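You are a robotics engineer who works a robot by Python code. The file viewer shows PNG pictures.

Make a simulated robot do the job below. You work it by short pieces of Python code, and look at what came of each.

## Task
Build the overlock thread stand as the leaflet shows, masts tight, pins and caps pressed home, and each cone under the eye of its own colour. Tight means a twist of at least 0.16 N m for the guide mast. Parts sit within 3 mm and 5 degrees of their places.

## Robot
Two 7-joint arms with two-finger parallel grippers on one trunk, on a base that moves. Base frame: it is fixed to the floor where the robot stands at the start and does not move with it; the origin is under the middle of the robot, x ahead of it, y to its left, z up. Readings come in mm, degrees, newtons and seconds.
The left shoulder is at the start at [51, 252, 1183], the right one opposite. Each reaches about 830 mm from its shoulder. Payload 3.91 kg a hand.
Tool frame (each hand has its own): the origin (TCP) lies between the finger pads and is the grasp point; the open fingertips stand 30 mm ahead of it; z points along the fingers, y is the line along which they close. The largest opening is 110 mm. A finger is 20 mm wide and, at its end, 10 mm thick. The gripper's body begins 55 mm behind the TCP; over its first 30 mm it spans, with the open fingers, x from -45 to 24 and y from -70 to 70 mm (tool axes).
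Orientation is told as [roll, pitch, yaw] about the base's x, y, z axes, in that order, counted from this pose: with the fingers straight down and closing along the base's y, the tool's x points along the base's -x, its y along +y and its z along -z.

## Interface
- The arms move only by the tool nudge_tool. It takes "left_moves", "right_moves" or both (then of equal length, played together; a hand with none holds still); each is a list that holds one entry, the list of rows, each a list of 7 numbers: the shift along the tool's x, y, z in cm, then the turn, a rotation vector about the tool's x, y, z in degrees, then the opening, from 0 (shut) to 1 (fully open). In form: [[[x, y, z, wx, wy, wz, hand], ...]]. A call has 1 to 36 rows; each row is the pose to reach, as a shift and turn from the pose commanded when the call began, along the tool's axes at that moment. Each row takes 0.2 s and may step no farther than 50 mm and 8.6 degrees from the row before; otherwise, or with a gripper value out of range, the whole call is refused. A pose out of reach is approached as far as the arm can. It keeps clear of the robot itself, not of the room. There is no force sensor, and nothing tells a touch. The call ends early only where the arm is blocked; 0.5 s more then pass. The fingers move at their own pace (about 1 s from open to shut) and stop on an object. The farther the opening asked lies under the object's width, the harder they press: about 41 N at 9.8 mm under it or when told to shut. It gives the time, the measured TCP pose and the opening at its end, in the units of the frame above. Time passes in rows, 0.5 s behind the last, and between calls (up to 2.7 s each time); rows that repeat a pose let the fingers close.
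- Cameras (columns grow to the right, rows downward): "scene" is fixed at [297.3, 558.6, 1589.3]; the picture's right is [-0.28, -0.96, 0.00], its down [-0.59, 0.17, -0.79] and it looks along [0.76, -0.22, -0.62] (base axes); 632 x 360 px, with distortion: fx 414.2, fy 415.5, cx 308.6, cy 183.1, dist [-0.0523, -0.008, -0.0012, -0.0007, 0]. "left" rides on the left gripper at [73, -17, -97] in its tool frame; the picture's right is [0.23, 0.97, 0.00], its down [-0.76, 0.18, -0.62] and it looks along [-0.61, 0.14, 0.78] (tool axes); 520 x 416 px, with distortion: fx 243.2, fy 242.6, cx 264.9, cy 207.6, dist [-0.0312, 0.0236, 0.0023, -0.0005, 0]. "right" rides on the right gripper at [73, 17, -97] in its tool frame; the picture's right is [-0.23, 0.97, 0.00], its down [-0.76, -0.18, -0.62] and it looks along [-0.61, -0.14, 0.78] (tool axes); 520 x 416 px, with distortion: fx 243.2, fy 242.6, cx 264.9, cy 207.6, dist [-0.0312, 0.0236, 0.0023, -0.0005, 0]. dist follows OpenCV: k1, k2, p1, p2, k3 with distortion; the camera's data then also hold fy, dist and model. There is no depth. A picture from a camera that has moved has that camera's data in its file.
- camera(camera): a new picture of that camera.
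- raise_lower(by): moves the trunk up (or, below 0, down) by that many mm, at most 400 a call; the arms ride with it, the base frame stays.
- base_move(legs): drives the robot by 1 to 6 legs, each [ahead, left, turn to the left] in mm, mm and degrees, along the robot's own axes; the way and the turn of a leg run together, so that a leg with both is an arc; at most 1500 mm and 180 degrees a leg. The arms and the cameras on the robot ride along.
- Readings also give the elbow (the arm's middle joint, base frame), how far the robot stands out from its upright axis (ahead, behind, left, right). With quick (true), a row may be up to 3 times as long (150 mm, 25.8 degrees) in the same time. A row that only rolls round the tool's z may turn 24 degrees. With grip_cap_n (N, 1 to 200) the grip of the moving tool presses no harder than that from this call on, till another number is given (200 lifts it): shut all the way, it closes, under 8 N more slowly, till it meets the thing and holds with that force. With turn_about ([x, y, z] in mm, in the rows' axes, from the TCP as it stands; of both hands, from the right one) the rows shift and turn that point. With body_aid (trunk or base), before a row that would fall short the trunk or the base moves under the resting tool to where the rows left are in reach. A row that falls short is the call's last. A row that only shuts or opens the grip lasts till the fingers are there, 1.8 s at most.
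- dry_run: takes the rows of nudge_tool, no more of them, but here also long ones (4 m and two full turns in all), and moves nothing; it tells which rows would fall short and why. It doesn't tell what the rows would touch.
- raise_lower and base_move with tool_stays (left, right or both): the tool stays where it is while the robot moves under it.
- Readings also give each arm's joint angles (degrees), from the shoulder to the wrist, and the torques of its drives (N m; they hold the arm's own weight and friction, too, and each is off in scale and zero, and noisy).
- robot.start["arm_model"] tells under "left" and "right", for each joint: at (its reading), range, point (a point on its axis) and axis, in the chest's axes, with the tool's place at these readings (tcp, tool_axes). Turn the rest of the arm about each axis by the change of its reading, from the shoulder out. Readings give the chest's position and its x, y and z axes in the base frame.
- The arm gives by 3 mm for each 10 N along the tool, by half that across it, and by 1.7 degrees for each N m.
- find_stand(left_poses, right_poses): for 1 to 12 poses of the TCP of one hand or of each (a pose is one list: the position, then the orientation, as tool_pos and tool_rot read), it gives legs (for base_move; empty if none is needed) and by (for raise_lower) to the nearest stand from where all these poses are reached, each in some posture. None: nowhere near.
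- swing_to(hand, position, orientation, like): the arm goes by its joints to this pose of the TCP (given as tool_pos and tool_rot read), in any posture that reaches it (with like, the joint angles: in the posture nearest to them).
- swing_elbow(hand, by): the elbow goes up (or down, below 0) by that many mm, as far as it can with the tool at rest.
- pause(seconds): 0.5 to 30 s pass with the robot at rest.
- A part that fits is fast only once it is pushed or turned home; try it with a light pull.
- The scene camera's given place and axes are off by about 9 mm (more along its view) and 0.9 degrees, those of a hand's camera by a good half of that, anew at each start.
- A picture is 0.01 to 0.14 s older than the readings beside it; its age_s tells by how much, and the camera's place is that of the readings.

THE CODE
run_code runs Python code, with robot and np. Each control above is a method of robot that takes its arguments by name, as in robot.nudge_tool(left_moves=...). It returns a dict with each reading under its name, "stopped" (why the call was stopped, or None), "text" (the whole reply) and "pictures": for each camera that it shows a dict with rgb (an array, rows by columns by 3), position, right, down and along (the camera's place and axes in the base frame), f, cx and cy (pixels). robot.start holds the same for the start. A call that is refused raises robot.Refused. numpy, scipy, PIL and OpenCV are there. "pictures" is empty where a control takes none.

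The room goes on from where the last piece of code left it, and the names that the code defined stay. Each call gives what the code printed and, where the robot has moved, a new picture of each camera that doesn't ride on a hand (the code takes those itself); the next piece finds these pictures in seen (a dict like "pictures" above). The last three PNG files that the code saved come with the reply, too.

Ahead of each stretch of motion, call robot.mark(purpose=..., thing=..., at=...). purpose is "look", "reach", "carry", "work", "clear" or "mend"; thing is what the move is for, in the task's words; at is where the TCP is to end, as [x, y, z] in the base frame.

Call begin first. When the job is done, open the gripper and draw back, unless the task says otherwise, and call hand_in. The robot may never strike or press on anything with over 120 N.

Request:
begin()

```text
The code runs in /workdir/runs/start0.
time: 0.0
left_tool_pos: [397.0, 172.2, 1105.2]
left_tool_rot: [0.0, 0.0, 0.0]
left_width: 110.0
left_joint angles: [111.8, 41.7, -68.6, 120.1, 101.0, -108.4, 80.2]
left_joint torques: [16.32, 0.83, 7.1, -0.73, 0.06, -0.11, 0.08]
left_elbow: [316.5, 454.2, 1189.0]
right_tool_pos: [269.9, -251.9, 783.6]
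right_tool_rot: [0.0, -0.1, 0.0]
right_width: 109.9
right_joint angles: [7.1, 18.8, -10.1, 134.6, 16.9, -115.2, 22.4]
right_joint torques: [3.33, 2.66, 1.03, 6.66, -0.02, 0.0, -0.06]
right_elbow: [0.3, -352.5, 867.8]
trunk travel left (down, up): [-442.0, 73.0]
robot x, y, heading: [3.7, -0.2, 0.1]
stands out: [441.0, 280.0, 525.0, 419.0]
chest position: [32.4, -0.0, 1190.8]
chest axes: [[0.928, 0.0, -0.3727], [0.0, 1.0, 0.0], [0.3727, 0.0, 0.928]]
at 0 s; pictures: scene
```

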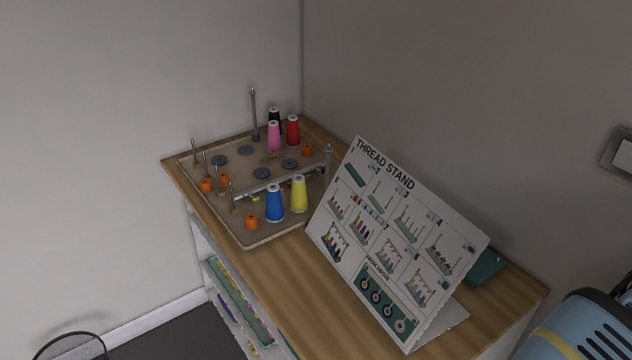

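```python
from PIL import Image
import cv2, json
print({k:(v if k not in('pictures','arm_model','text') else '') for k,v in robot.start.items()})
print(json.dumps(robot.start['arm_model'],default=str))
def cam(n):
    r=robot.camera(camera=n); return r['pictures'][n]
def save(p,name,s=2,box=None):
    im=Image.fromarray(np.asarray(p['rgb'],dtype=np.uint8))
    if box: im=im.crop(box)
    im=im.resize((int(im.width*s),int(im.height*s)),Image.LANCZOS); im.save(name)
S0=cam('scene');L0=cam('left');R0=cam('right')
print({k:v for k,v in L0.items() if k!='rgb'})
save(S0,'s.png',4,(140,70,560,360));save(L0,'l.png',2);save(R0,'r.png',2)
```

```text
{'stopped': None, 'text': '', 'time': 0.0, 'left_tool_pos': [397.0, 172.2, 1105.2], 'left_tool_rot': [0.0, 0.0, 0.0], 'left_width': 110.0, 'left_joint angles': [111.8, 41.7, -68.6, 120.1, 101.0, -108.4, 80.2], 'left_joint torques': [16.32, 0.83, 7.1, -0.73, 0.06, -0.11, 0.08], 'left_elbow': [316.5, 454.2, 1189.0], 'right_tool_pos': [269.9, -251.9, 783.6], 'right_tool_rot': [0.0, -0.1, 0.0], 'right_width': 109.9, 'right_joint angles': [7.1, 18.8, -10.1, 134.6, 16.9, -115.2, 22.4], 'right_joint torques': [3.33, 2.66, 1.03, 6.66, -0.02, 0.0, -0.06], 'right_elbow': [0.3, -352.5, 867.8], 'trunk travel left (down, up)': [-442.0, 73.0], 'robot x, y, heading': [3.7, -0.2, 0.1], 'stands out': [441.0, 280.0, 525.0, 419.0], 'chest position': [32.4, -0.0, 1190.8], 'chest axes': [[0.928, 0.0, -0.3727], [0.0, 1.0, 0.0], [0.3727, 0.0, 0.928]], 'pictures': '', 'arm_model': ''}
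{"left": {"at": [111.77, 41.66, -68.62, 120.07, 100.98, -108.37, 80.18], "range": [[-66.0, 170.0], [-23.0, 147.0], [-147.0, 147.0], [2.0, 144.0], [-164.0, 164.0], [-115.0, 115.0], [-172.0, 172.0]], "point": [[20.0, 182.0, 0.0], [20.0, 252.0, 0.0], [89.3, 318.4, 27.7], [264.1, 452.3, 109.3], [292.0, 367.2, 159.7], [298.8, 171.9, 233.4], [319.3, 171.9, 182.3]], "axis": [[0.0, -1.0, 0.0], [-0.3709, 0.0, 0.9287], [-0.6938, -0.6647, -0.2771], [0.5704, -0.2723, -0.7749], [-0.0328, 0.9351, -0.3528], [-0.9143, -0.1707, -0.3673], [-0.3727, 0.0, 0.9279]], "slides": [false, false, false, false, false, false, false], "tcp": [369.6, 171.9, 57.1], "tool_axes": [[-0.9279, -0.0001, -0.3727], [-0.0001, 1.0, 0.0], [0.3727, 0.0, -0.9279]]}, "right": {"at": [7.13, 18.81, -10.07, 134.58, 16.87, -115.16, 22.36], "range": [[-66.0, 170.0], [-23.0, 147.0], [-147.0, 147.0], [2.0, 144.0], [-164.0, 164.0], [-115.0, 115.0], [-172.0, 172.0]], "point": [[20.0, -182.0, 0.0], [20.0, -252.0, 0.0], [31.7, -284.2, -93.8], [88.6, -354.4, -310.6], [172.6, -323.9, -259.8], [301.8, -252.0, -112.2], [322.3, -252.0, -163.3]], "axis": [[0.0, -1.0, 0.0], [-0.9923, 0.0, -0.1241], [0.1175, -0.3225, -0.9392], [0.1341, -0.932, 0.3368], [0.6184, 0.3443, 0.7065], [0.353, -0.9248, 0.1417], [0.3726, 0.0001, -0.928]], "slides": [false, false, false, false, false, false, false], "tcp": [372.6, -252.0, -288.6], "tool_axes": [[-0.928, 0.0, -0.3726], [0.0, 1.0, 0.0001], [0.3726, 0.0001, -0.928]]}}
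{'position': array([ 324. ,  154.2, 1202.5]), 'right': array([-2.271e-01,  9.739e-01, -3.000e-04]), 'down': array([0.762 , 0.1778, 0.6228]), 'along': array([ 0.6065,  0.1411, -0.7824]), 'f': 243.2, 'cx': 264.9, 'cy': 207.6, 'fy': 242.6, 'dist': array([-0.0312,  0.0236,  0.0023, -0.0005,  0.    ]), 'model': 'radial', 'age_s': 0.025}
at 0 s; pictures: s.png, l.png, r.png
```

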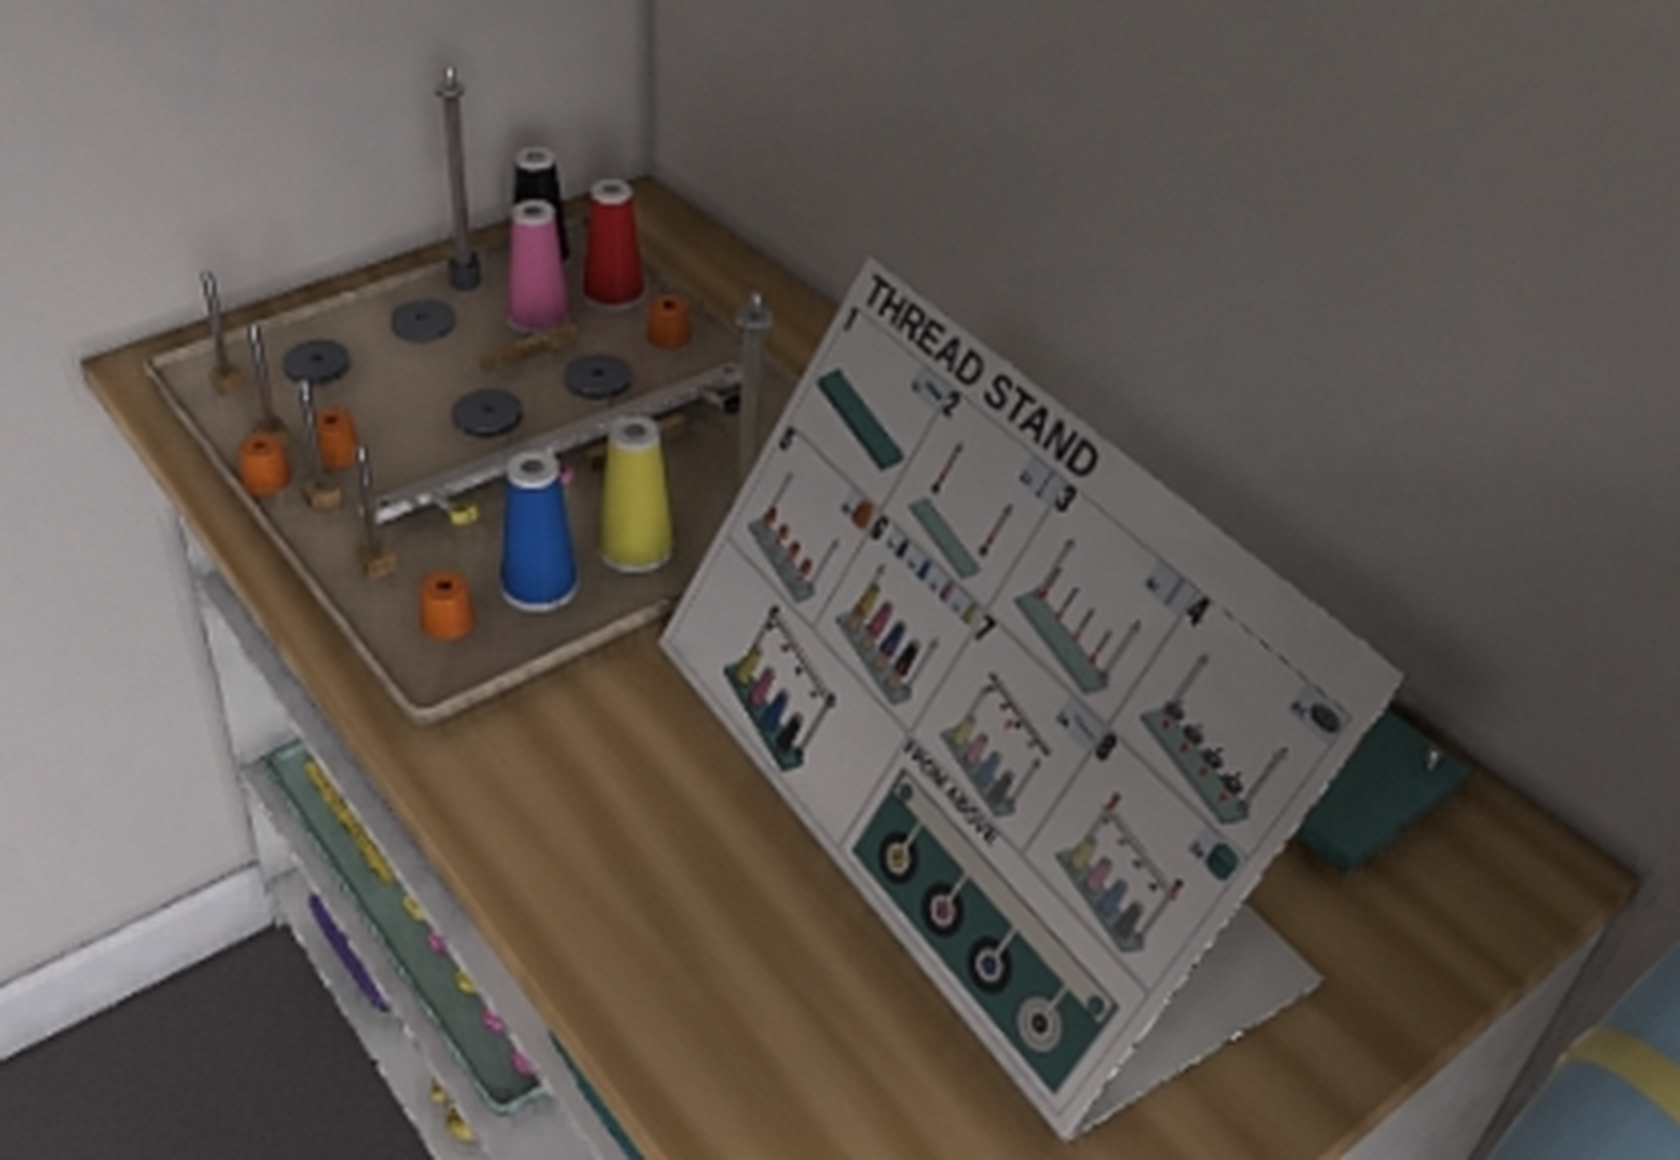

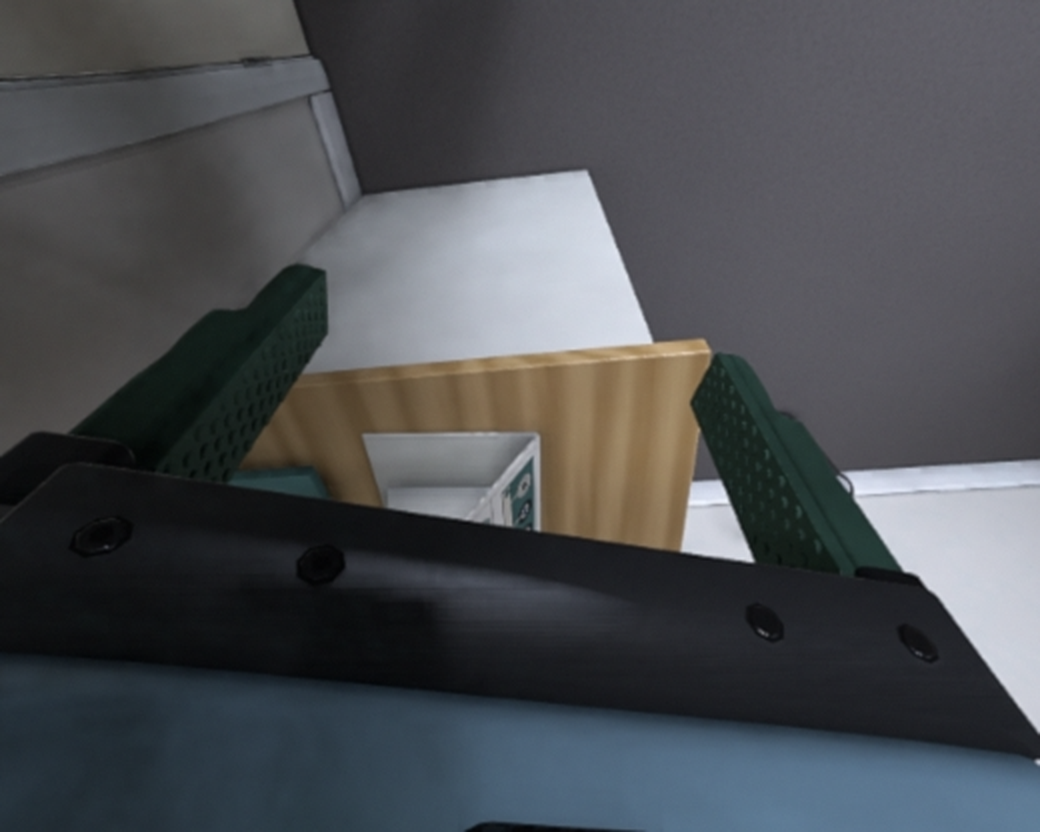

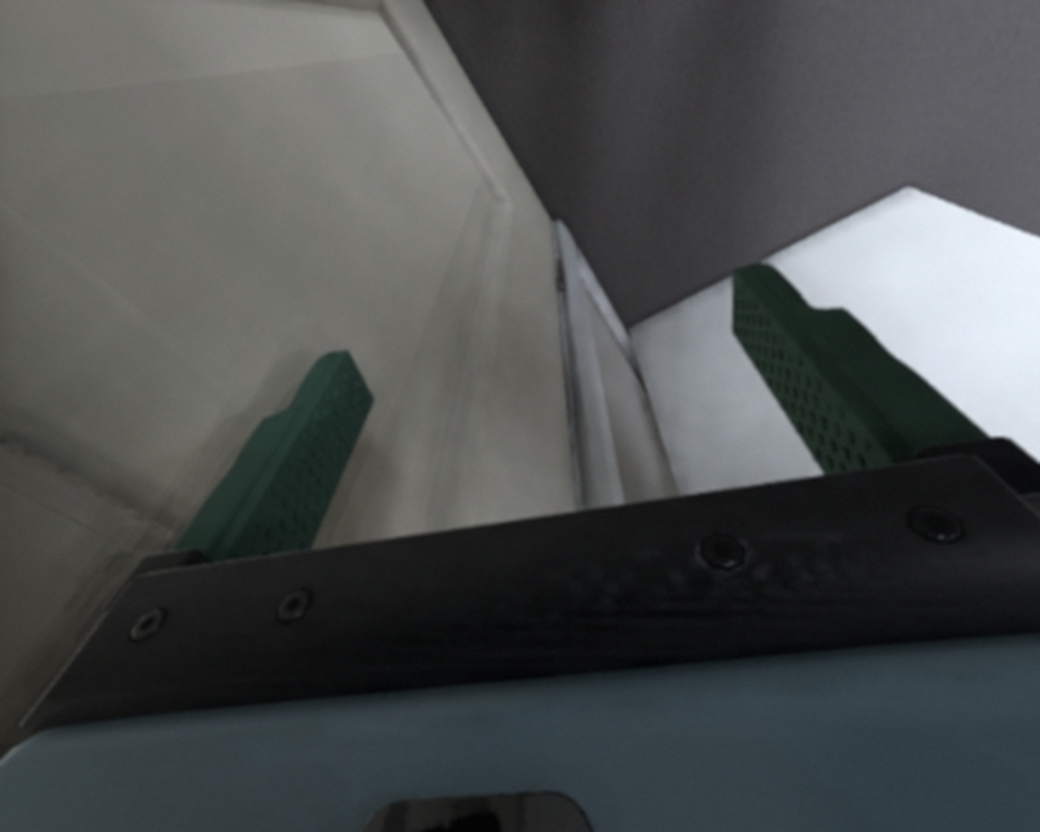

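```python
from scipy.spatial.transform import Rotation as Rot
np.set_printoptions(precision=1,suppress=True,linewidth=160)
def Kd(p): return np.array([[p['f'],0,p['cx']],[0,p.get('fy',p['f']),p['cy']],[0,0,1.]]),np.array(p['dist'],float)
def Rc(p):
    M=np.array([p['right'],p['down'],p['along']],float).T
    U,_,Vt=np.linalg.svd(M); return U@Vt
def ray(p,uv):
    K,d=Kd(p); x=cv2.undistortPointsIter(np.array([[uv]],float),K,d,None,None,(3,50,1e-9))[0,0]
    v=Rc(p)@np.array([x[0],x[1],1]); return np.array(p['position'],float),v/np.linalg.norm(v)
def onz(p,uv,z):
    o,v=ray(p,uv); return o+v*(z-o[2])/v[2]
def proj(p,P):
    P=np.atleast_2d(np.array(P,float)); K,d=Kd(p)
    X=(P-np.array(p['position']))@Rc(p)
    return cv2.projectPoints(X,np.zeros(3),np.zeros(3),K,d)[0][:,0]
def tri(*obs):
    A=np.zeros((3,3));b=np.zeros(3);rs=[ray(p,uv) for p,uv in obs]
    for o,v in rs:
        M=np.eye(3)-np.outer(v,v);A+=M;b+=M@o
    X=np.linalg.solve(A,b)
    return X,[round(float(np.linalg.norm(np.cross(X-o,v))),1) for o,v in rs]
def sc(u,v): return (140+(u+.5)/4-.5,70+(v+.5)/4-.5)
print({k:v for k,v in S0.items() if k!='rgb'})
# leaflet foot corners
print(tri((S0,sc(1068,1138)),(L0,(540/2,433/2))))
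print(tri((S0,sc(1322,978)),(L0,(363/2,434/2))))
print(tri((S0,sc(1345,868)),(L0,(312/2,467/2))))
for z in (750,800,850,900):
    print(z,[onz(S0,sc(*q),z) for q in [(82,362),(645,175),(1640,875),(1068,1138),(662,645)]],onz(L0,(352,171),z))
print(onz(S0,(65,345),300),onz(S0,(0,338),0),onz(S0,(208,298),0))
save(S0,'s.png',7,(295,125,505,360))
save(S0,'s2.png',8,(160,75,350,260))
print(np.abs(cam('scene')['rgb'].astype(float)-S0['rgb']).mean())
```

```text
{'position': array([ 297.3,  558.6, 1589.3]), 'right': array([-0.3, -1. ,  0. ]), 'down': array([-0.6,  0.2, -0.8]), 'along': array([ 0.8, -0.2, -0.6]), 'f': 414.2, 'cx': 308.6, 'cy': 183.1, 'fy': 415.5, 'dist': array([-0.1, -0. , -0. , -0. ,  0. ]), 'model': 'radial', 'age_s': 0.055}
(array([662.8, 242.6, 798.5]), [3.3, 3.3])
(array([718.7,  51. , 783.1]), [0.1, 0.1])
(array([781.2,  -5.8, 786.5]), [1.6, 1.6])
750 [array([1602.4,  725.4,  750. ]), array([1788.9,  152.8,  750. ]), array([ 739.6, -208. ,  750. ]), array([688.7, 221. , 750. ]), array([1116.4,  327.7,  750. ])] [535. 394. 750.]
800 [array([1524.6,  715.4,  800. ]), array([1700.1,  177. ,  800. ]), array([ 713.2, -162.3,  800. ]), array([665.3, 241.1, 800. ]), array([1067.6,  341.4,  800. ])] [511.6 367.5 800. ]
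850 [array([1446.9,  705.5,  850. ]), array([1611.2,  201.2,  850. ]), array([ 686.9, -116.6,  850. ]), array([642. , 261.2, 850. ]), array([1018.8,  355.2,  850. ])] [488.3 341.  850. ]
900 [array([1369.2,  695.6,  900. ]), array([1522.4,  225.4,  900. ]), array([660.5, -71. , 900. ]), array([618.7, 281.3, 900. ]), array([970. , 368.9, 900. ])] [465.  314.5 900. ]
[1249.2 1151.   300. ] [1577.6 1577.9    0. ] [1551.9  673.9    0. ]
0.7989539381153306
at 0 s; pictures: s.png, s2.png
```

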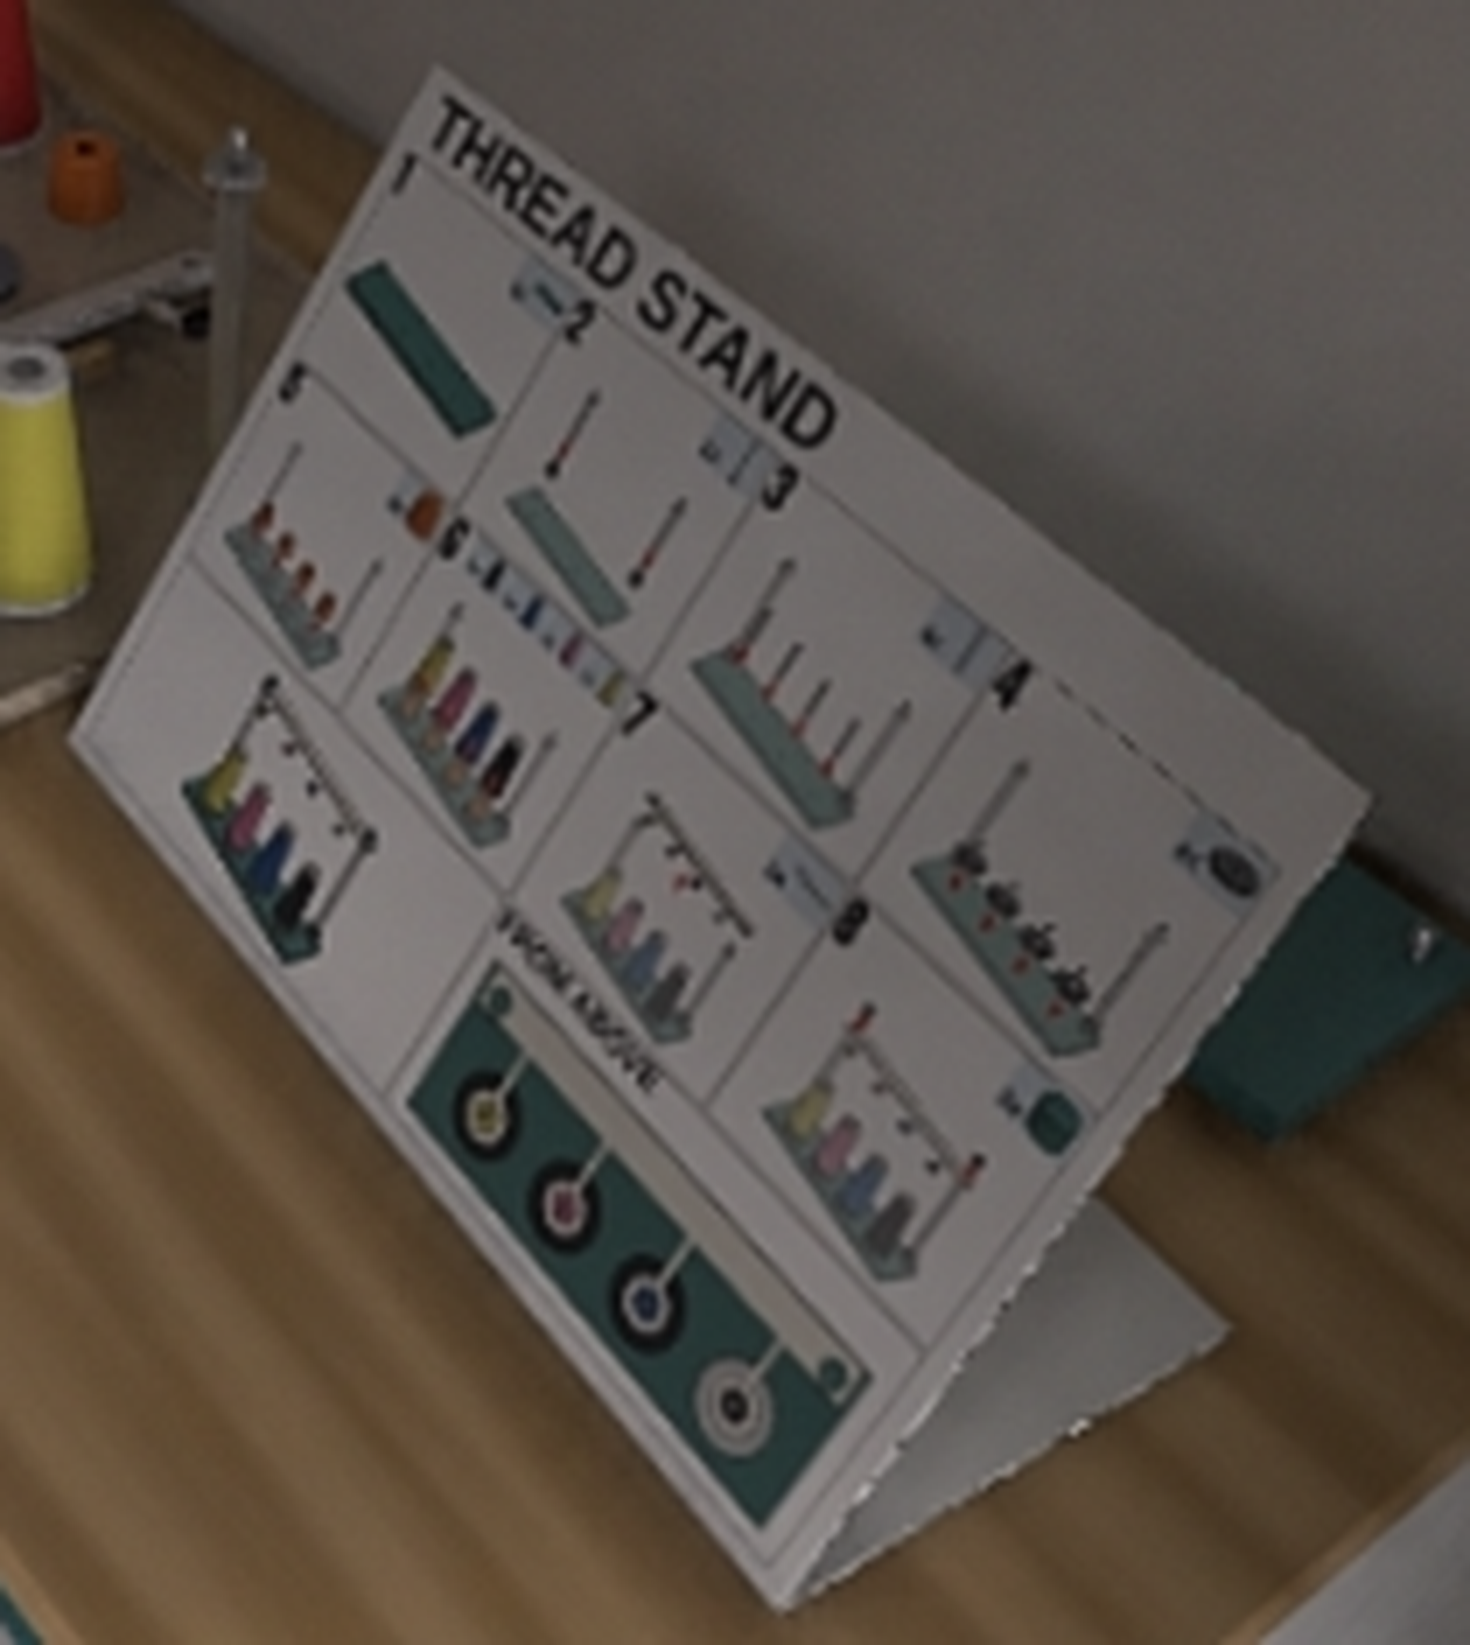

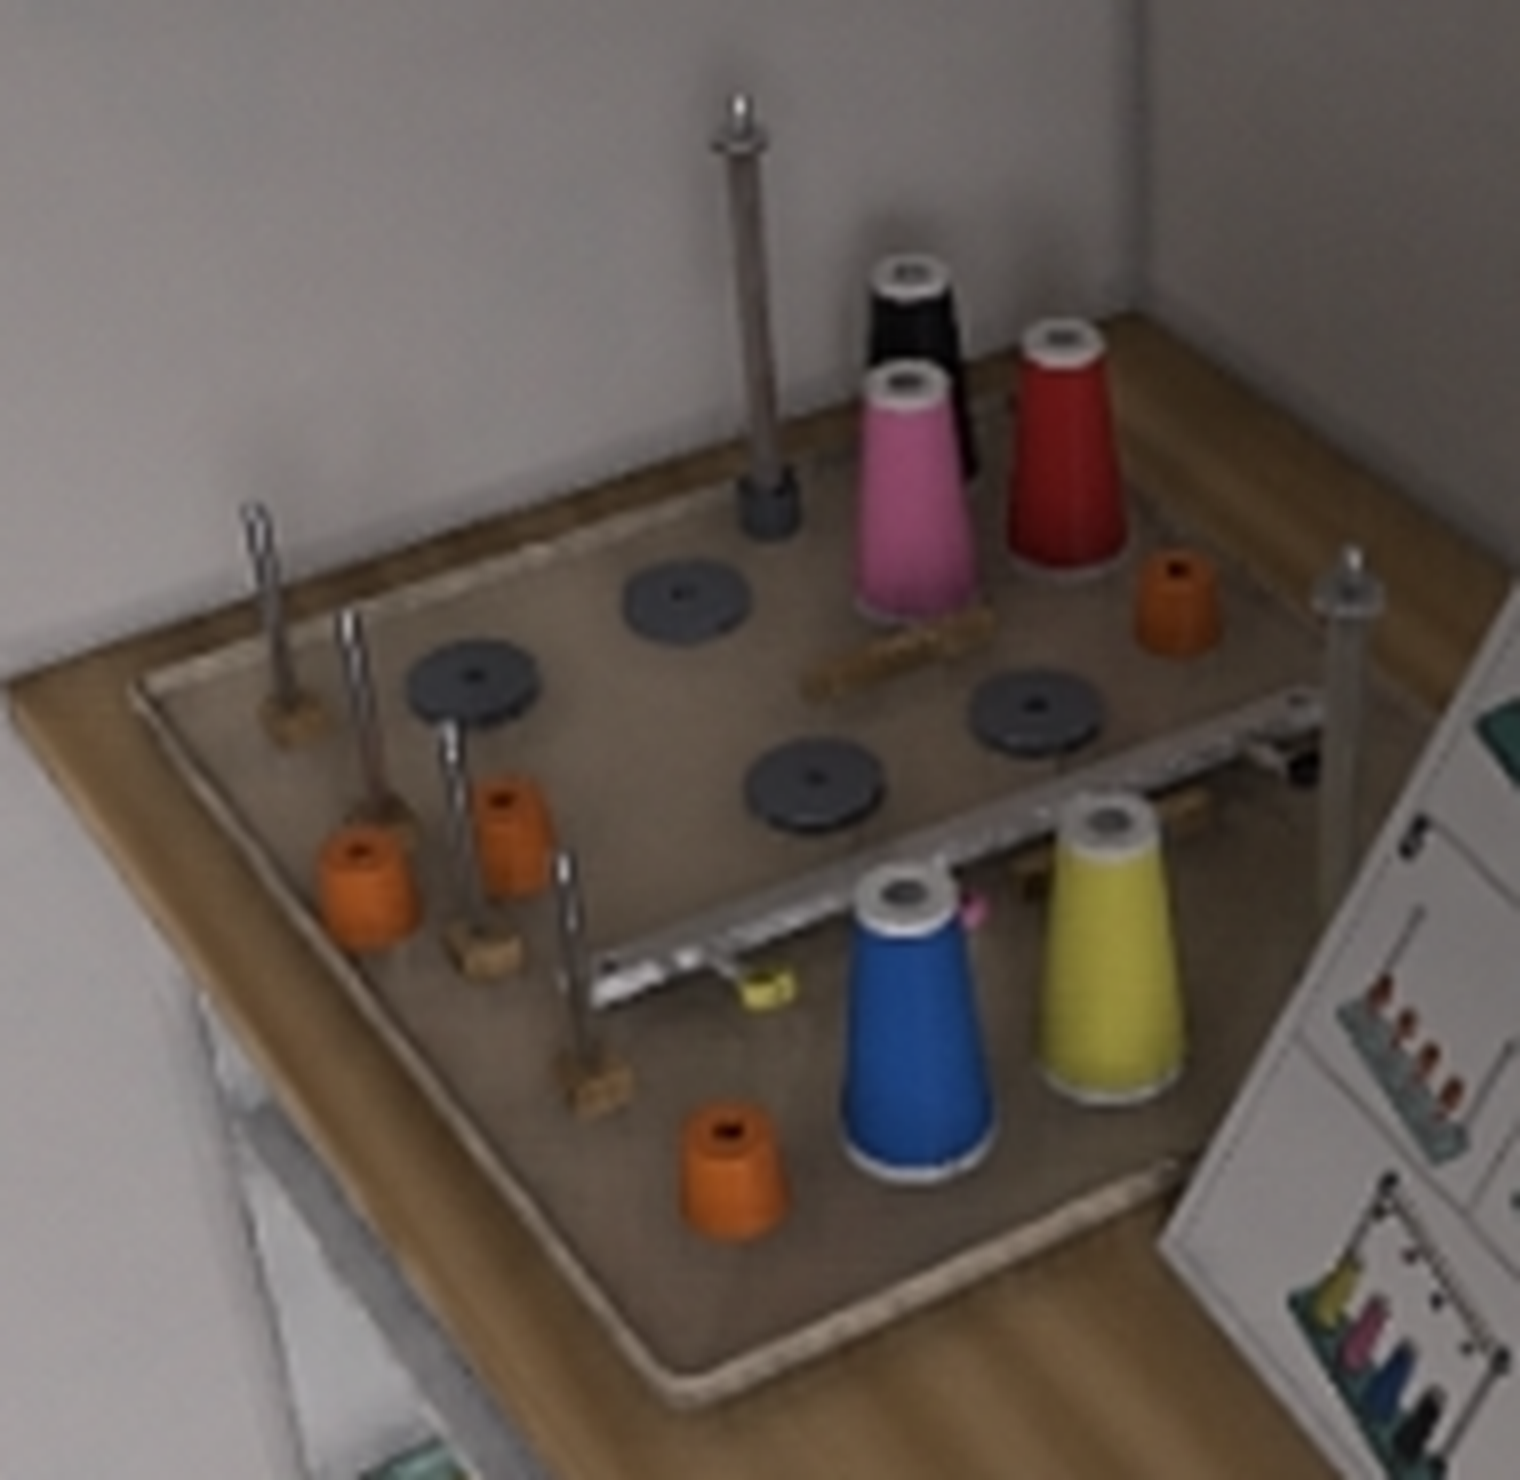

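```python
Sav=dict(S0); Sav['rgb']=np.mean([cam('scene')['rgb'].astype(float) for i in range(8)],0)
ZT=787
A=onz(S0,sc(82,362),ZT);B=onz(S0,sc(645,175),ZT);C=onz(S0,sc(1640,875),ZT);D=onz(L0,(352,171),ZT)
print(A,B,C,D)
th=np.radians(18.6); U=np.array([np.cos(th),np.sin(th),0]); W=np.array([np.sin(th),-np.cos(th),0]); O=D*[1,1,0]
def T(P): P=np.array(P,float); return np.array([(P-O)@U,(P-O)@W,P[2]])
def Bf(u,w,z): return O+u*U+w*W+np.array([0,0,z])
print([T(x) for x in (A,B,C,D)])
def rect(p,P0,ex,ey,nx,ny,res=1.):
    g=np.mgrid[0:ny,0:nx].astype(float)
    P=P0+g[1][...,None]*res*np.array(ex)+g[0][...,None]*res*np.array(ey)
    uv=proj(p,P.reshape(-1,3)).reshape(ny,nx,2).astype(np.float32)
    return np.clip(cv2.remap(np.asarray(p['rgb'],np.float32),uv[...,0],uv[...,1],cv2.INTER_CUBIC),0,255).astype(np.uint8)
Image.fromarray(rect(Sav,Bf(1150,650,ZT),-U,-W,1250,750)).save('top.png')
# leaflet
a=onz(S0,sc(662,645),ZT+3);b=onz(S0,sc(1068,1138),ZT+3); print('leaflet foot',T(a),T(b),np.linalg.norm(a-b))
from scipy.optimize import least_squares
e=(b-a)/np.linalg.norm(b-a); n=np.cross([0,0,1],e)
def f(x):
    d=n*x[0]+np.array([0,0,x[1]]); return (proj(S0,[a+d,b+d])-np.array([sc(870,257),sc(1403,680)])).ravel()
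r=least_squares(f,[80,280]);print(r.x,r.fun); d=n*r.x[0]+np.array([0,0,r.x[1]]); print(T(a+d),T(b+d))
im=rect(Sav,a+d,e,-d/np.linalg.norm(d),int(np.linalg.norm(a-b)*3.5),int(np.linalg.norm(d)*3.5),1/3.5)
Image.fromarray(np.clip(im*1.7,0,255).astype(np.uint8)).save('leaf.png')
for nm,q,z in [('plate c1',(1345,868),ZT),('plate c2',(1470,772),ZT+12),('stud',(1432,768),ZT+12),('mast1',(464,282),ZT+5),('black',(538,252),ZT+5),('red',(613,292),ZT+5),('pink',(538,316),ZT+5),('blue',(540,590),ZT+5),('yellow',(636,552),ZT+5),('pin1',(228,384),ZT+10),('pin4',(380,568),ZT+10)]:
    print(nm,T(onz(S0,sc(*q),z)))
for uv in [(25,358),(70,332),(106,350)]: print('bin',[T(onz(S0,uv,z)) for z in (250,300,350)])
def fs(**k):
    try:
        r=robot.find_stand(**k); print(r['text'])
    except Exception as ex: print('ERR',ex)
fs(left_poses=[list(Bf(900,500,900))+[0,0,-71]])
fs(left_poses=[list(Bf(400,500,900))+[0,0,-71]])
fs(right_poses=[list(Bf(200,500,900))+[0,0,-71]])
```

```text
[1544.9  718.   787. ] [1723.2  170.7  787. ] [ 720.1 -174.2  787. ] [517.7 374.4 787. ]
[array([1083.1,    1.9,  787. ]), array([1077.6,  577.5,  787. ]), array([ 16.9, 584.4, 787. ]), array([  0.,   0., 787.])]
leaflet foot [519.  212.3 790. ] [100.5 178.7 790. ] 419.81689690514594
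[149.8 259.4] [-0.5  0.6  0.4 -0.4]
[ 507.   361.6 1049.4] [  88.6  328.  1049.4]
plate c1 [127.7 441.9 787. ]
plate c2 [124.1 558.3 799. ]
stud [140.4 541.3 799. ]
mast1 [999.1 327.2 792. ]
black [1005.1  408.8  792. ]
red [908.1 428.  792. ]
pink [913.3 353.  792. ]
blue [612.  171.7 792. ]
yellow [606.7 250.  792. ]
pin1 [966.8  87.6 797. ]
pin4 [692.5  87.3 797. ]
bin [array([1008.1, -645.2,  250. ]), array([ 964.9, -630.2,  300. ]), array([ 921.6, -615.3,  350. ])]
bin [array([1029. , -486.1,  250. ]), array([ 985. , -477.1,  300. ]), array([ 941. , -468.1,  350. ])]
bin [array([ 881.3, -392.7,  250. ]), array([ 842.8, -387.2,  300. ]), array([ 804.3, -381.6,  350. ])]
legs: None
by: None
legs: [[300.0, 75.0, 0.0], [0.0, 0.0, -60.0]]
by: -100.0
legs: [[300.0, 75.0, 0.0]]
by: -100.0
at 0 s; pictures: scene, top.png, leaf.png
```

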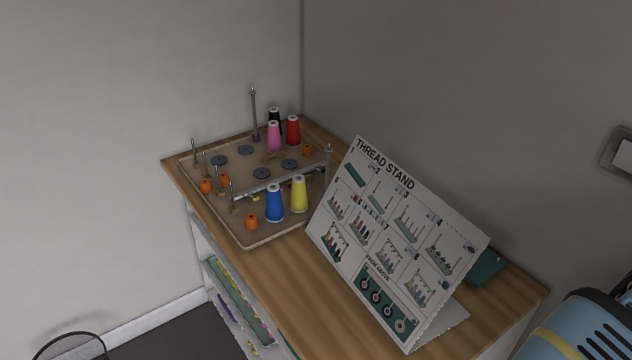

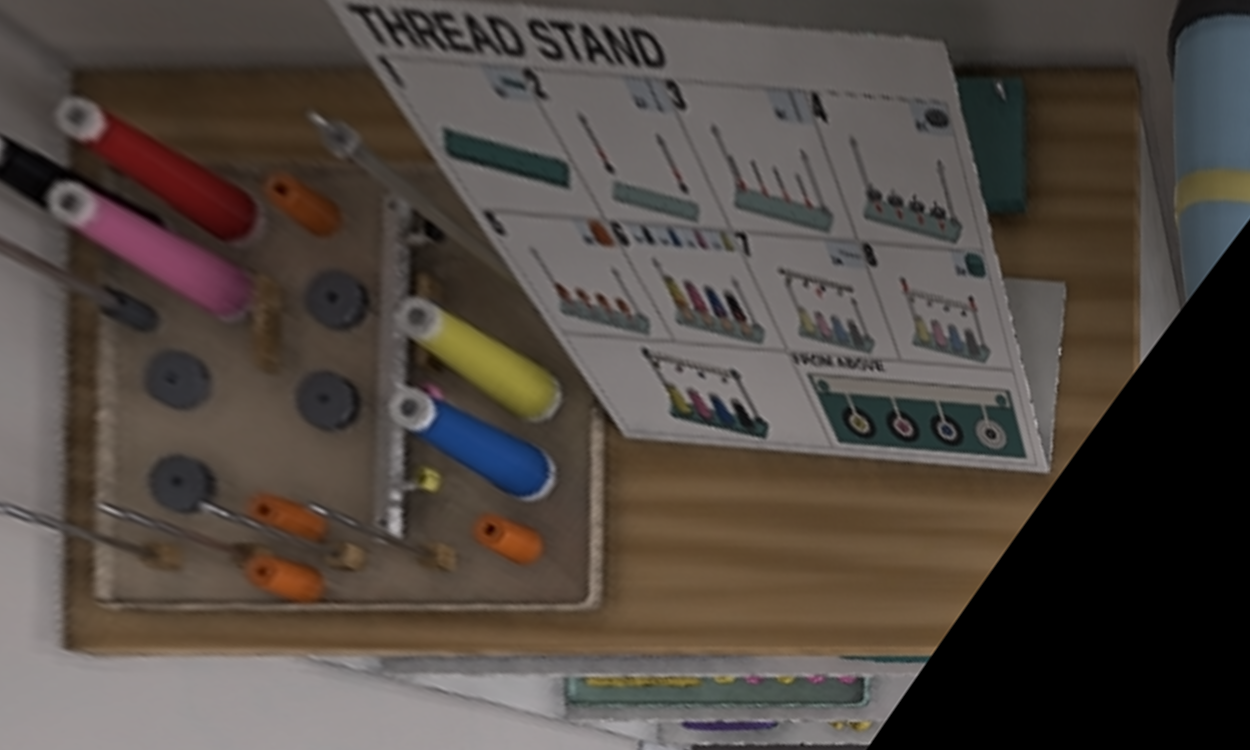

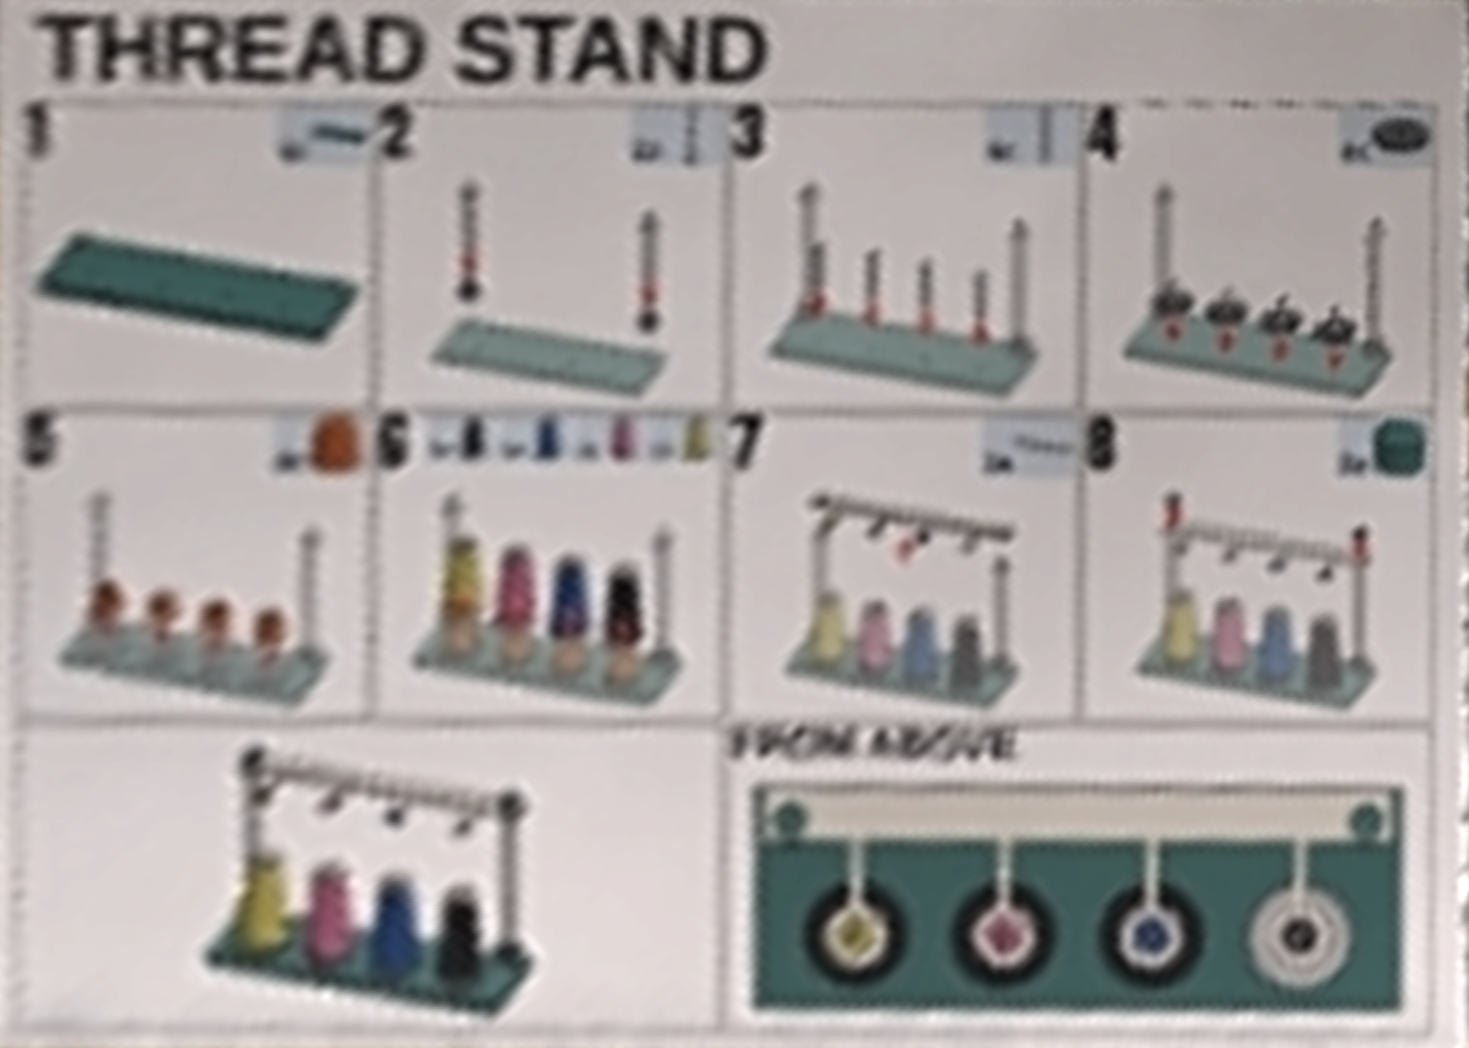

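```python
R_DOWN=np.diag([-1.,1,-1])
def rpy2R(r): return Rot.from_euler('xyz',r,degrees=True).as_matrix()@R_DOWN
def R2rpy(R): return Rot.from_matrix(R@R_DOWN).as_euler('xyz',degrees=True)
ST=dict(robot.start)
def pose(h): return np.array(ST[h+'_tool_pos'],float),rpy2R(ST[h+'_tool_rot'])
def row(p0,R0,p,R,g):
    return list(R0.T@(np.array(p)-p0)/10)+list(Rot.from_matrix(R0.T@R).as_rotvec(degrees=True))+[g]
def dry(h,poses):
    p0,R0=pose(h)
    rows=[[float(x) for x in row(p0,R0,p,R,1)] for p,R in poses]
    try: return robot.dry_run(**{h+'_moves':[rows]})['text']
    except Exception as ex: return 'ERR '+str(ex)
for z in (830,1030):
  for x in (600,650,700,750,800,850,900):
    print(x,z,dry('left',[([x,252,z],R_DOWN)]))
```

```text
600 830 every row is in reach
650 830 every row is in reach
700 830 left hand would fall short: row 1 (row 1: the arm is stretched; short by 32.0 mm and 0.0 degrees; the last pose is in reach with the trunk moved by -50.0 mm; with body_aid the robot looks for a place from which the rows are in reach)
750 830 left hand would fall short: row 1 (row 1: the arm is stretched; short by 86.0 mm and 0.0 degrees; no clear posture reaches the last pose from here; it does with the base 100.0 mm ahead and 0.0 to the left and the trunk moved by -150.0; with body_aid the robot looks for a place from which the rows are in reach)
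800 830 left hand would fall short: row 1 (row 1: the arm is stretched; short by 137.0 mm and 0.0 degrees; no clear posture reaches the last pose from here; it does with the base 200.0 mm ahead and 0.0 to the left; with body_aid the robot looks for a place from which the rows are in reach)
850 830 left hand would fall short: row 1 (row 1: the arm is stretched; short by 189.0 mm and 0.0 degrees; no clear posture reaches the last pose from here; it does with the base 200.0 mm ahead and 0.0 to the left and the trunk moved by -150.0; with body_aid the robot looks for a place from which the rows are in reach)
900 830 left hand would fall short: row 1 (row 1: the arm is stretched; short by 240.0 mm and 0.0 degrees; no clear posture reaches the last pose from here; it does with the base 300.0 mm ahead and 0.0 to the left; with body_aid the robot looks for a place from which the rows are in reach)
600 1030 every row is in reach
650 1030 every row is in reach
700 1030 left hand would fall short: row 1 (row 1: the arm is stretched; short by 6.0 mm and 0.0 degrees; the last pose is in reach with the trunk moved by -50.0 mm; with body_aid the robot looks for a place from which the rows are in reach)
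750 1030 left hand would fall short: row 1 (row 1: the arm is stretched; short by 59.0 mm and 0.0 degrees; no clear posture reaches the last pose from here; it does with the base 200.0 mm ahead and 0.0 to the left; with body_aid the robot looks for a place from which the rows are in reach)
800 1030 left hand would fall short: row 1 (row 1: the arm is stretched; short by 112.0 mm and 0.0 degrees; no clear posture reaches the last pose from here; it does with the base 200.0 mm ahead and 0.0 to the left; with body_aid the robot looks for a place from which the rows are in reach)
850 1030 left hand would fall short: row 1 (row 1: the arm is stretched; short by 163.0 mm and 0.0 degrees; no clear posture reaches the last pose from here; it does with the base 300.0 mm ahead and 0.0 to the left; with body_aid the robot looks for a place from which the rows are in reach)
900 1030 left hand would fall short: row 1 (row 1: the arm is stretched; short by 214.0 mm and 0.0 degrees; no clear posture reaches the last pose from here; it does with the base 300.0 mm ahead and 0.0 to the left; with body_aid the robot looks for a place from which the rows are in reach)
at 0 s; pictures: scene
```

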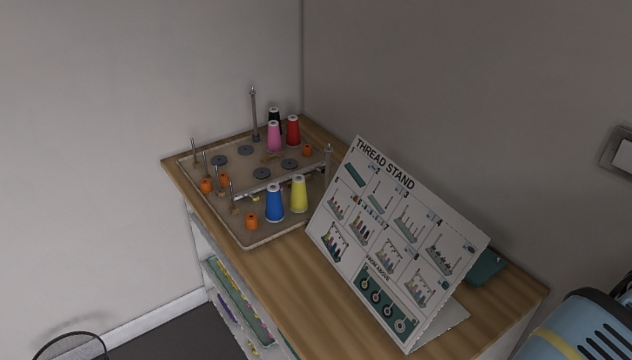

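```python
def h2(u,v): return ((u+.5)/2-.5,(v+.5)/2-.5)
print('L floor pts')
for q in [(362,195),(586,170),(328,90),(315,58),(293,0),(700,482),(1039,461)]: print(q,T(onz(L0,h2(*q),0)))
print('R floor pts')
for q in [(630,327),(908,186),(560,220),(425,0),(1039,236)]: print(q,T(onz(R0,h2(*q),0)))
print('table edge L',[T(onz(L0,h2(*q),ZT)) for q in [(710,350),(500,368),(298,387),(684,550)]])
print('plate L',[T(onz(L0,h2(*q),ZT)) for q in [(312,467),(235,471),(328,495)]])
print('leaf L',[T(onz(L0,h2(*q),ZT)) for q in [(363,434),(540,433),(385,505)]])
print('R hand',T(ST['right_tool_pos']),T(ST['right_elbow']),T([3.7,0,0]))
print('wall scene',[T(onz(S0,uv,ZT)) for uv in [(302,113),(549,289)]], T(onz(S0,(100,344),0)),T(onz(S0,(200,306),0)))
save(L0,'l.png',6,(100,160,300,280))
save(Sav,'s.png',12,(440,225,560,335))
```

```text
L floor pts
(362, 195) [  3.  566.5   0. ]
(586, 170) [-0.1 44.6  0. ]
(328, 90) [-205.2  573.4    0. ]
(315, 58) [-259.7  580.3    0. ]
(293, 0) [-348.1  588.2    0. ]
(700, 482) [1056.5 -333.8    0. ]
(1039, 461) [ 1057.4 -1479.1     0. ]
R floor pts
(630, 327) [ 11.9 551.9   0. ]
(908, 186) [12.2 36.8  0. ]
(560, 220) [-246.9  568.     0. ]
(425, 0) [-605.   579.5    0. ]
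(1039, 236) [ 227.2 -149.1    0. ]
table edge L [array([  9.1,  -6.5, 787. ]), array([ 10.8, 203.2, 787. ]), array([ 13.5, 417.2, 787. ]), array([336.5, -13.6, 787. ])]
plate L [array([128.5, 446.3, 787. ]), array([126. , 542.3, 787. ]), array([178.2, 444.6, 787. ])]
leaf L [array([ 83.5, 369.1, 787. ]), array([101.2, 170.1, 787. ]), array([203.5, 378. , 787. ])]
R hand [-434.6  514.5  783.6] [-722.2  523.9  867.8] [-606.6  190.9    0. ]
wall scene [array([1077.5,  582.9,  787. ]), array([ 16.8, 581.4, 787. ])] [1116.5 -434.4    0. ] [1055.8   -2.6    0. ]
at 0 s; pictures: l.png, s.png
```

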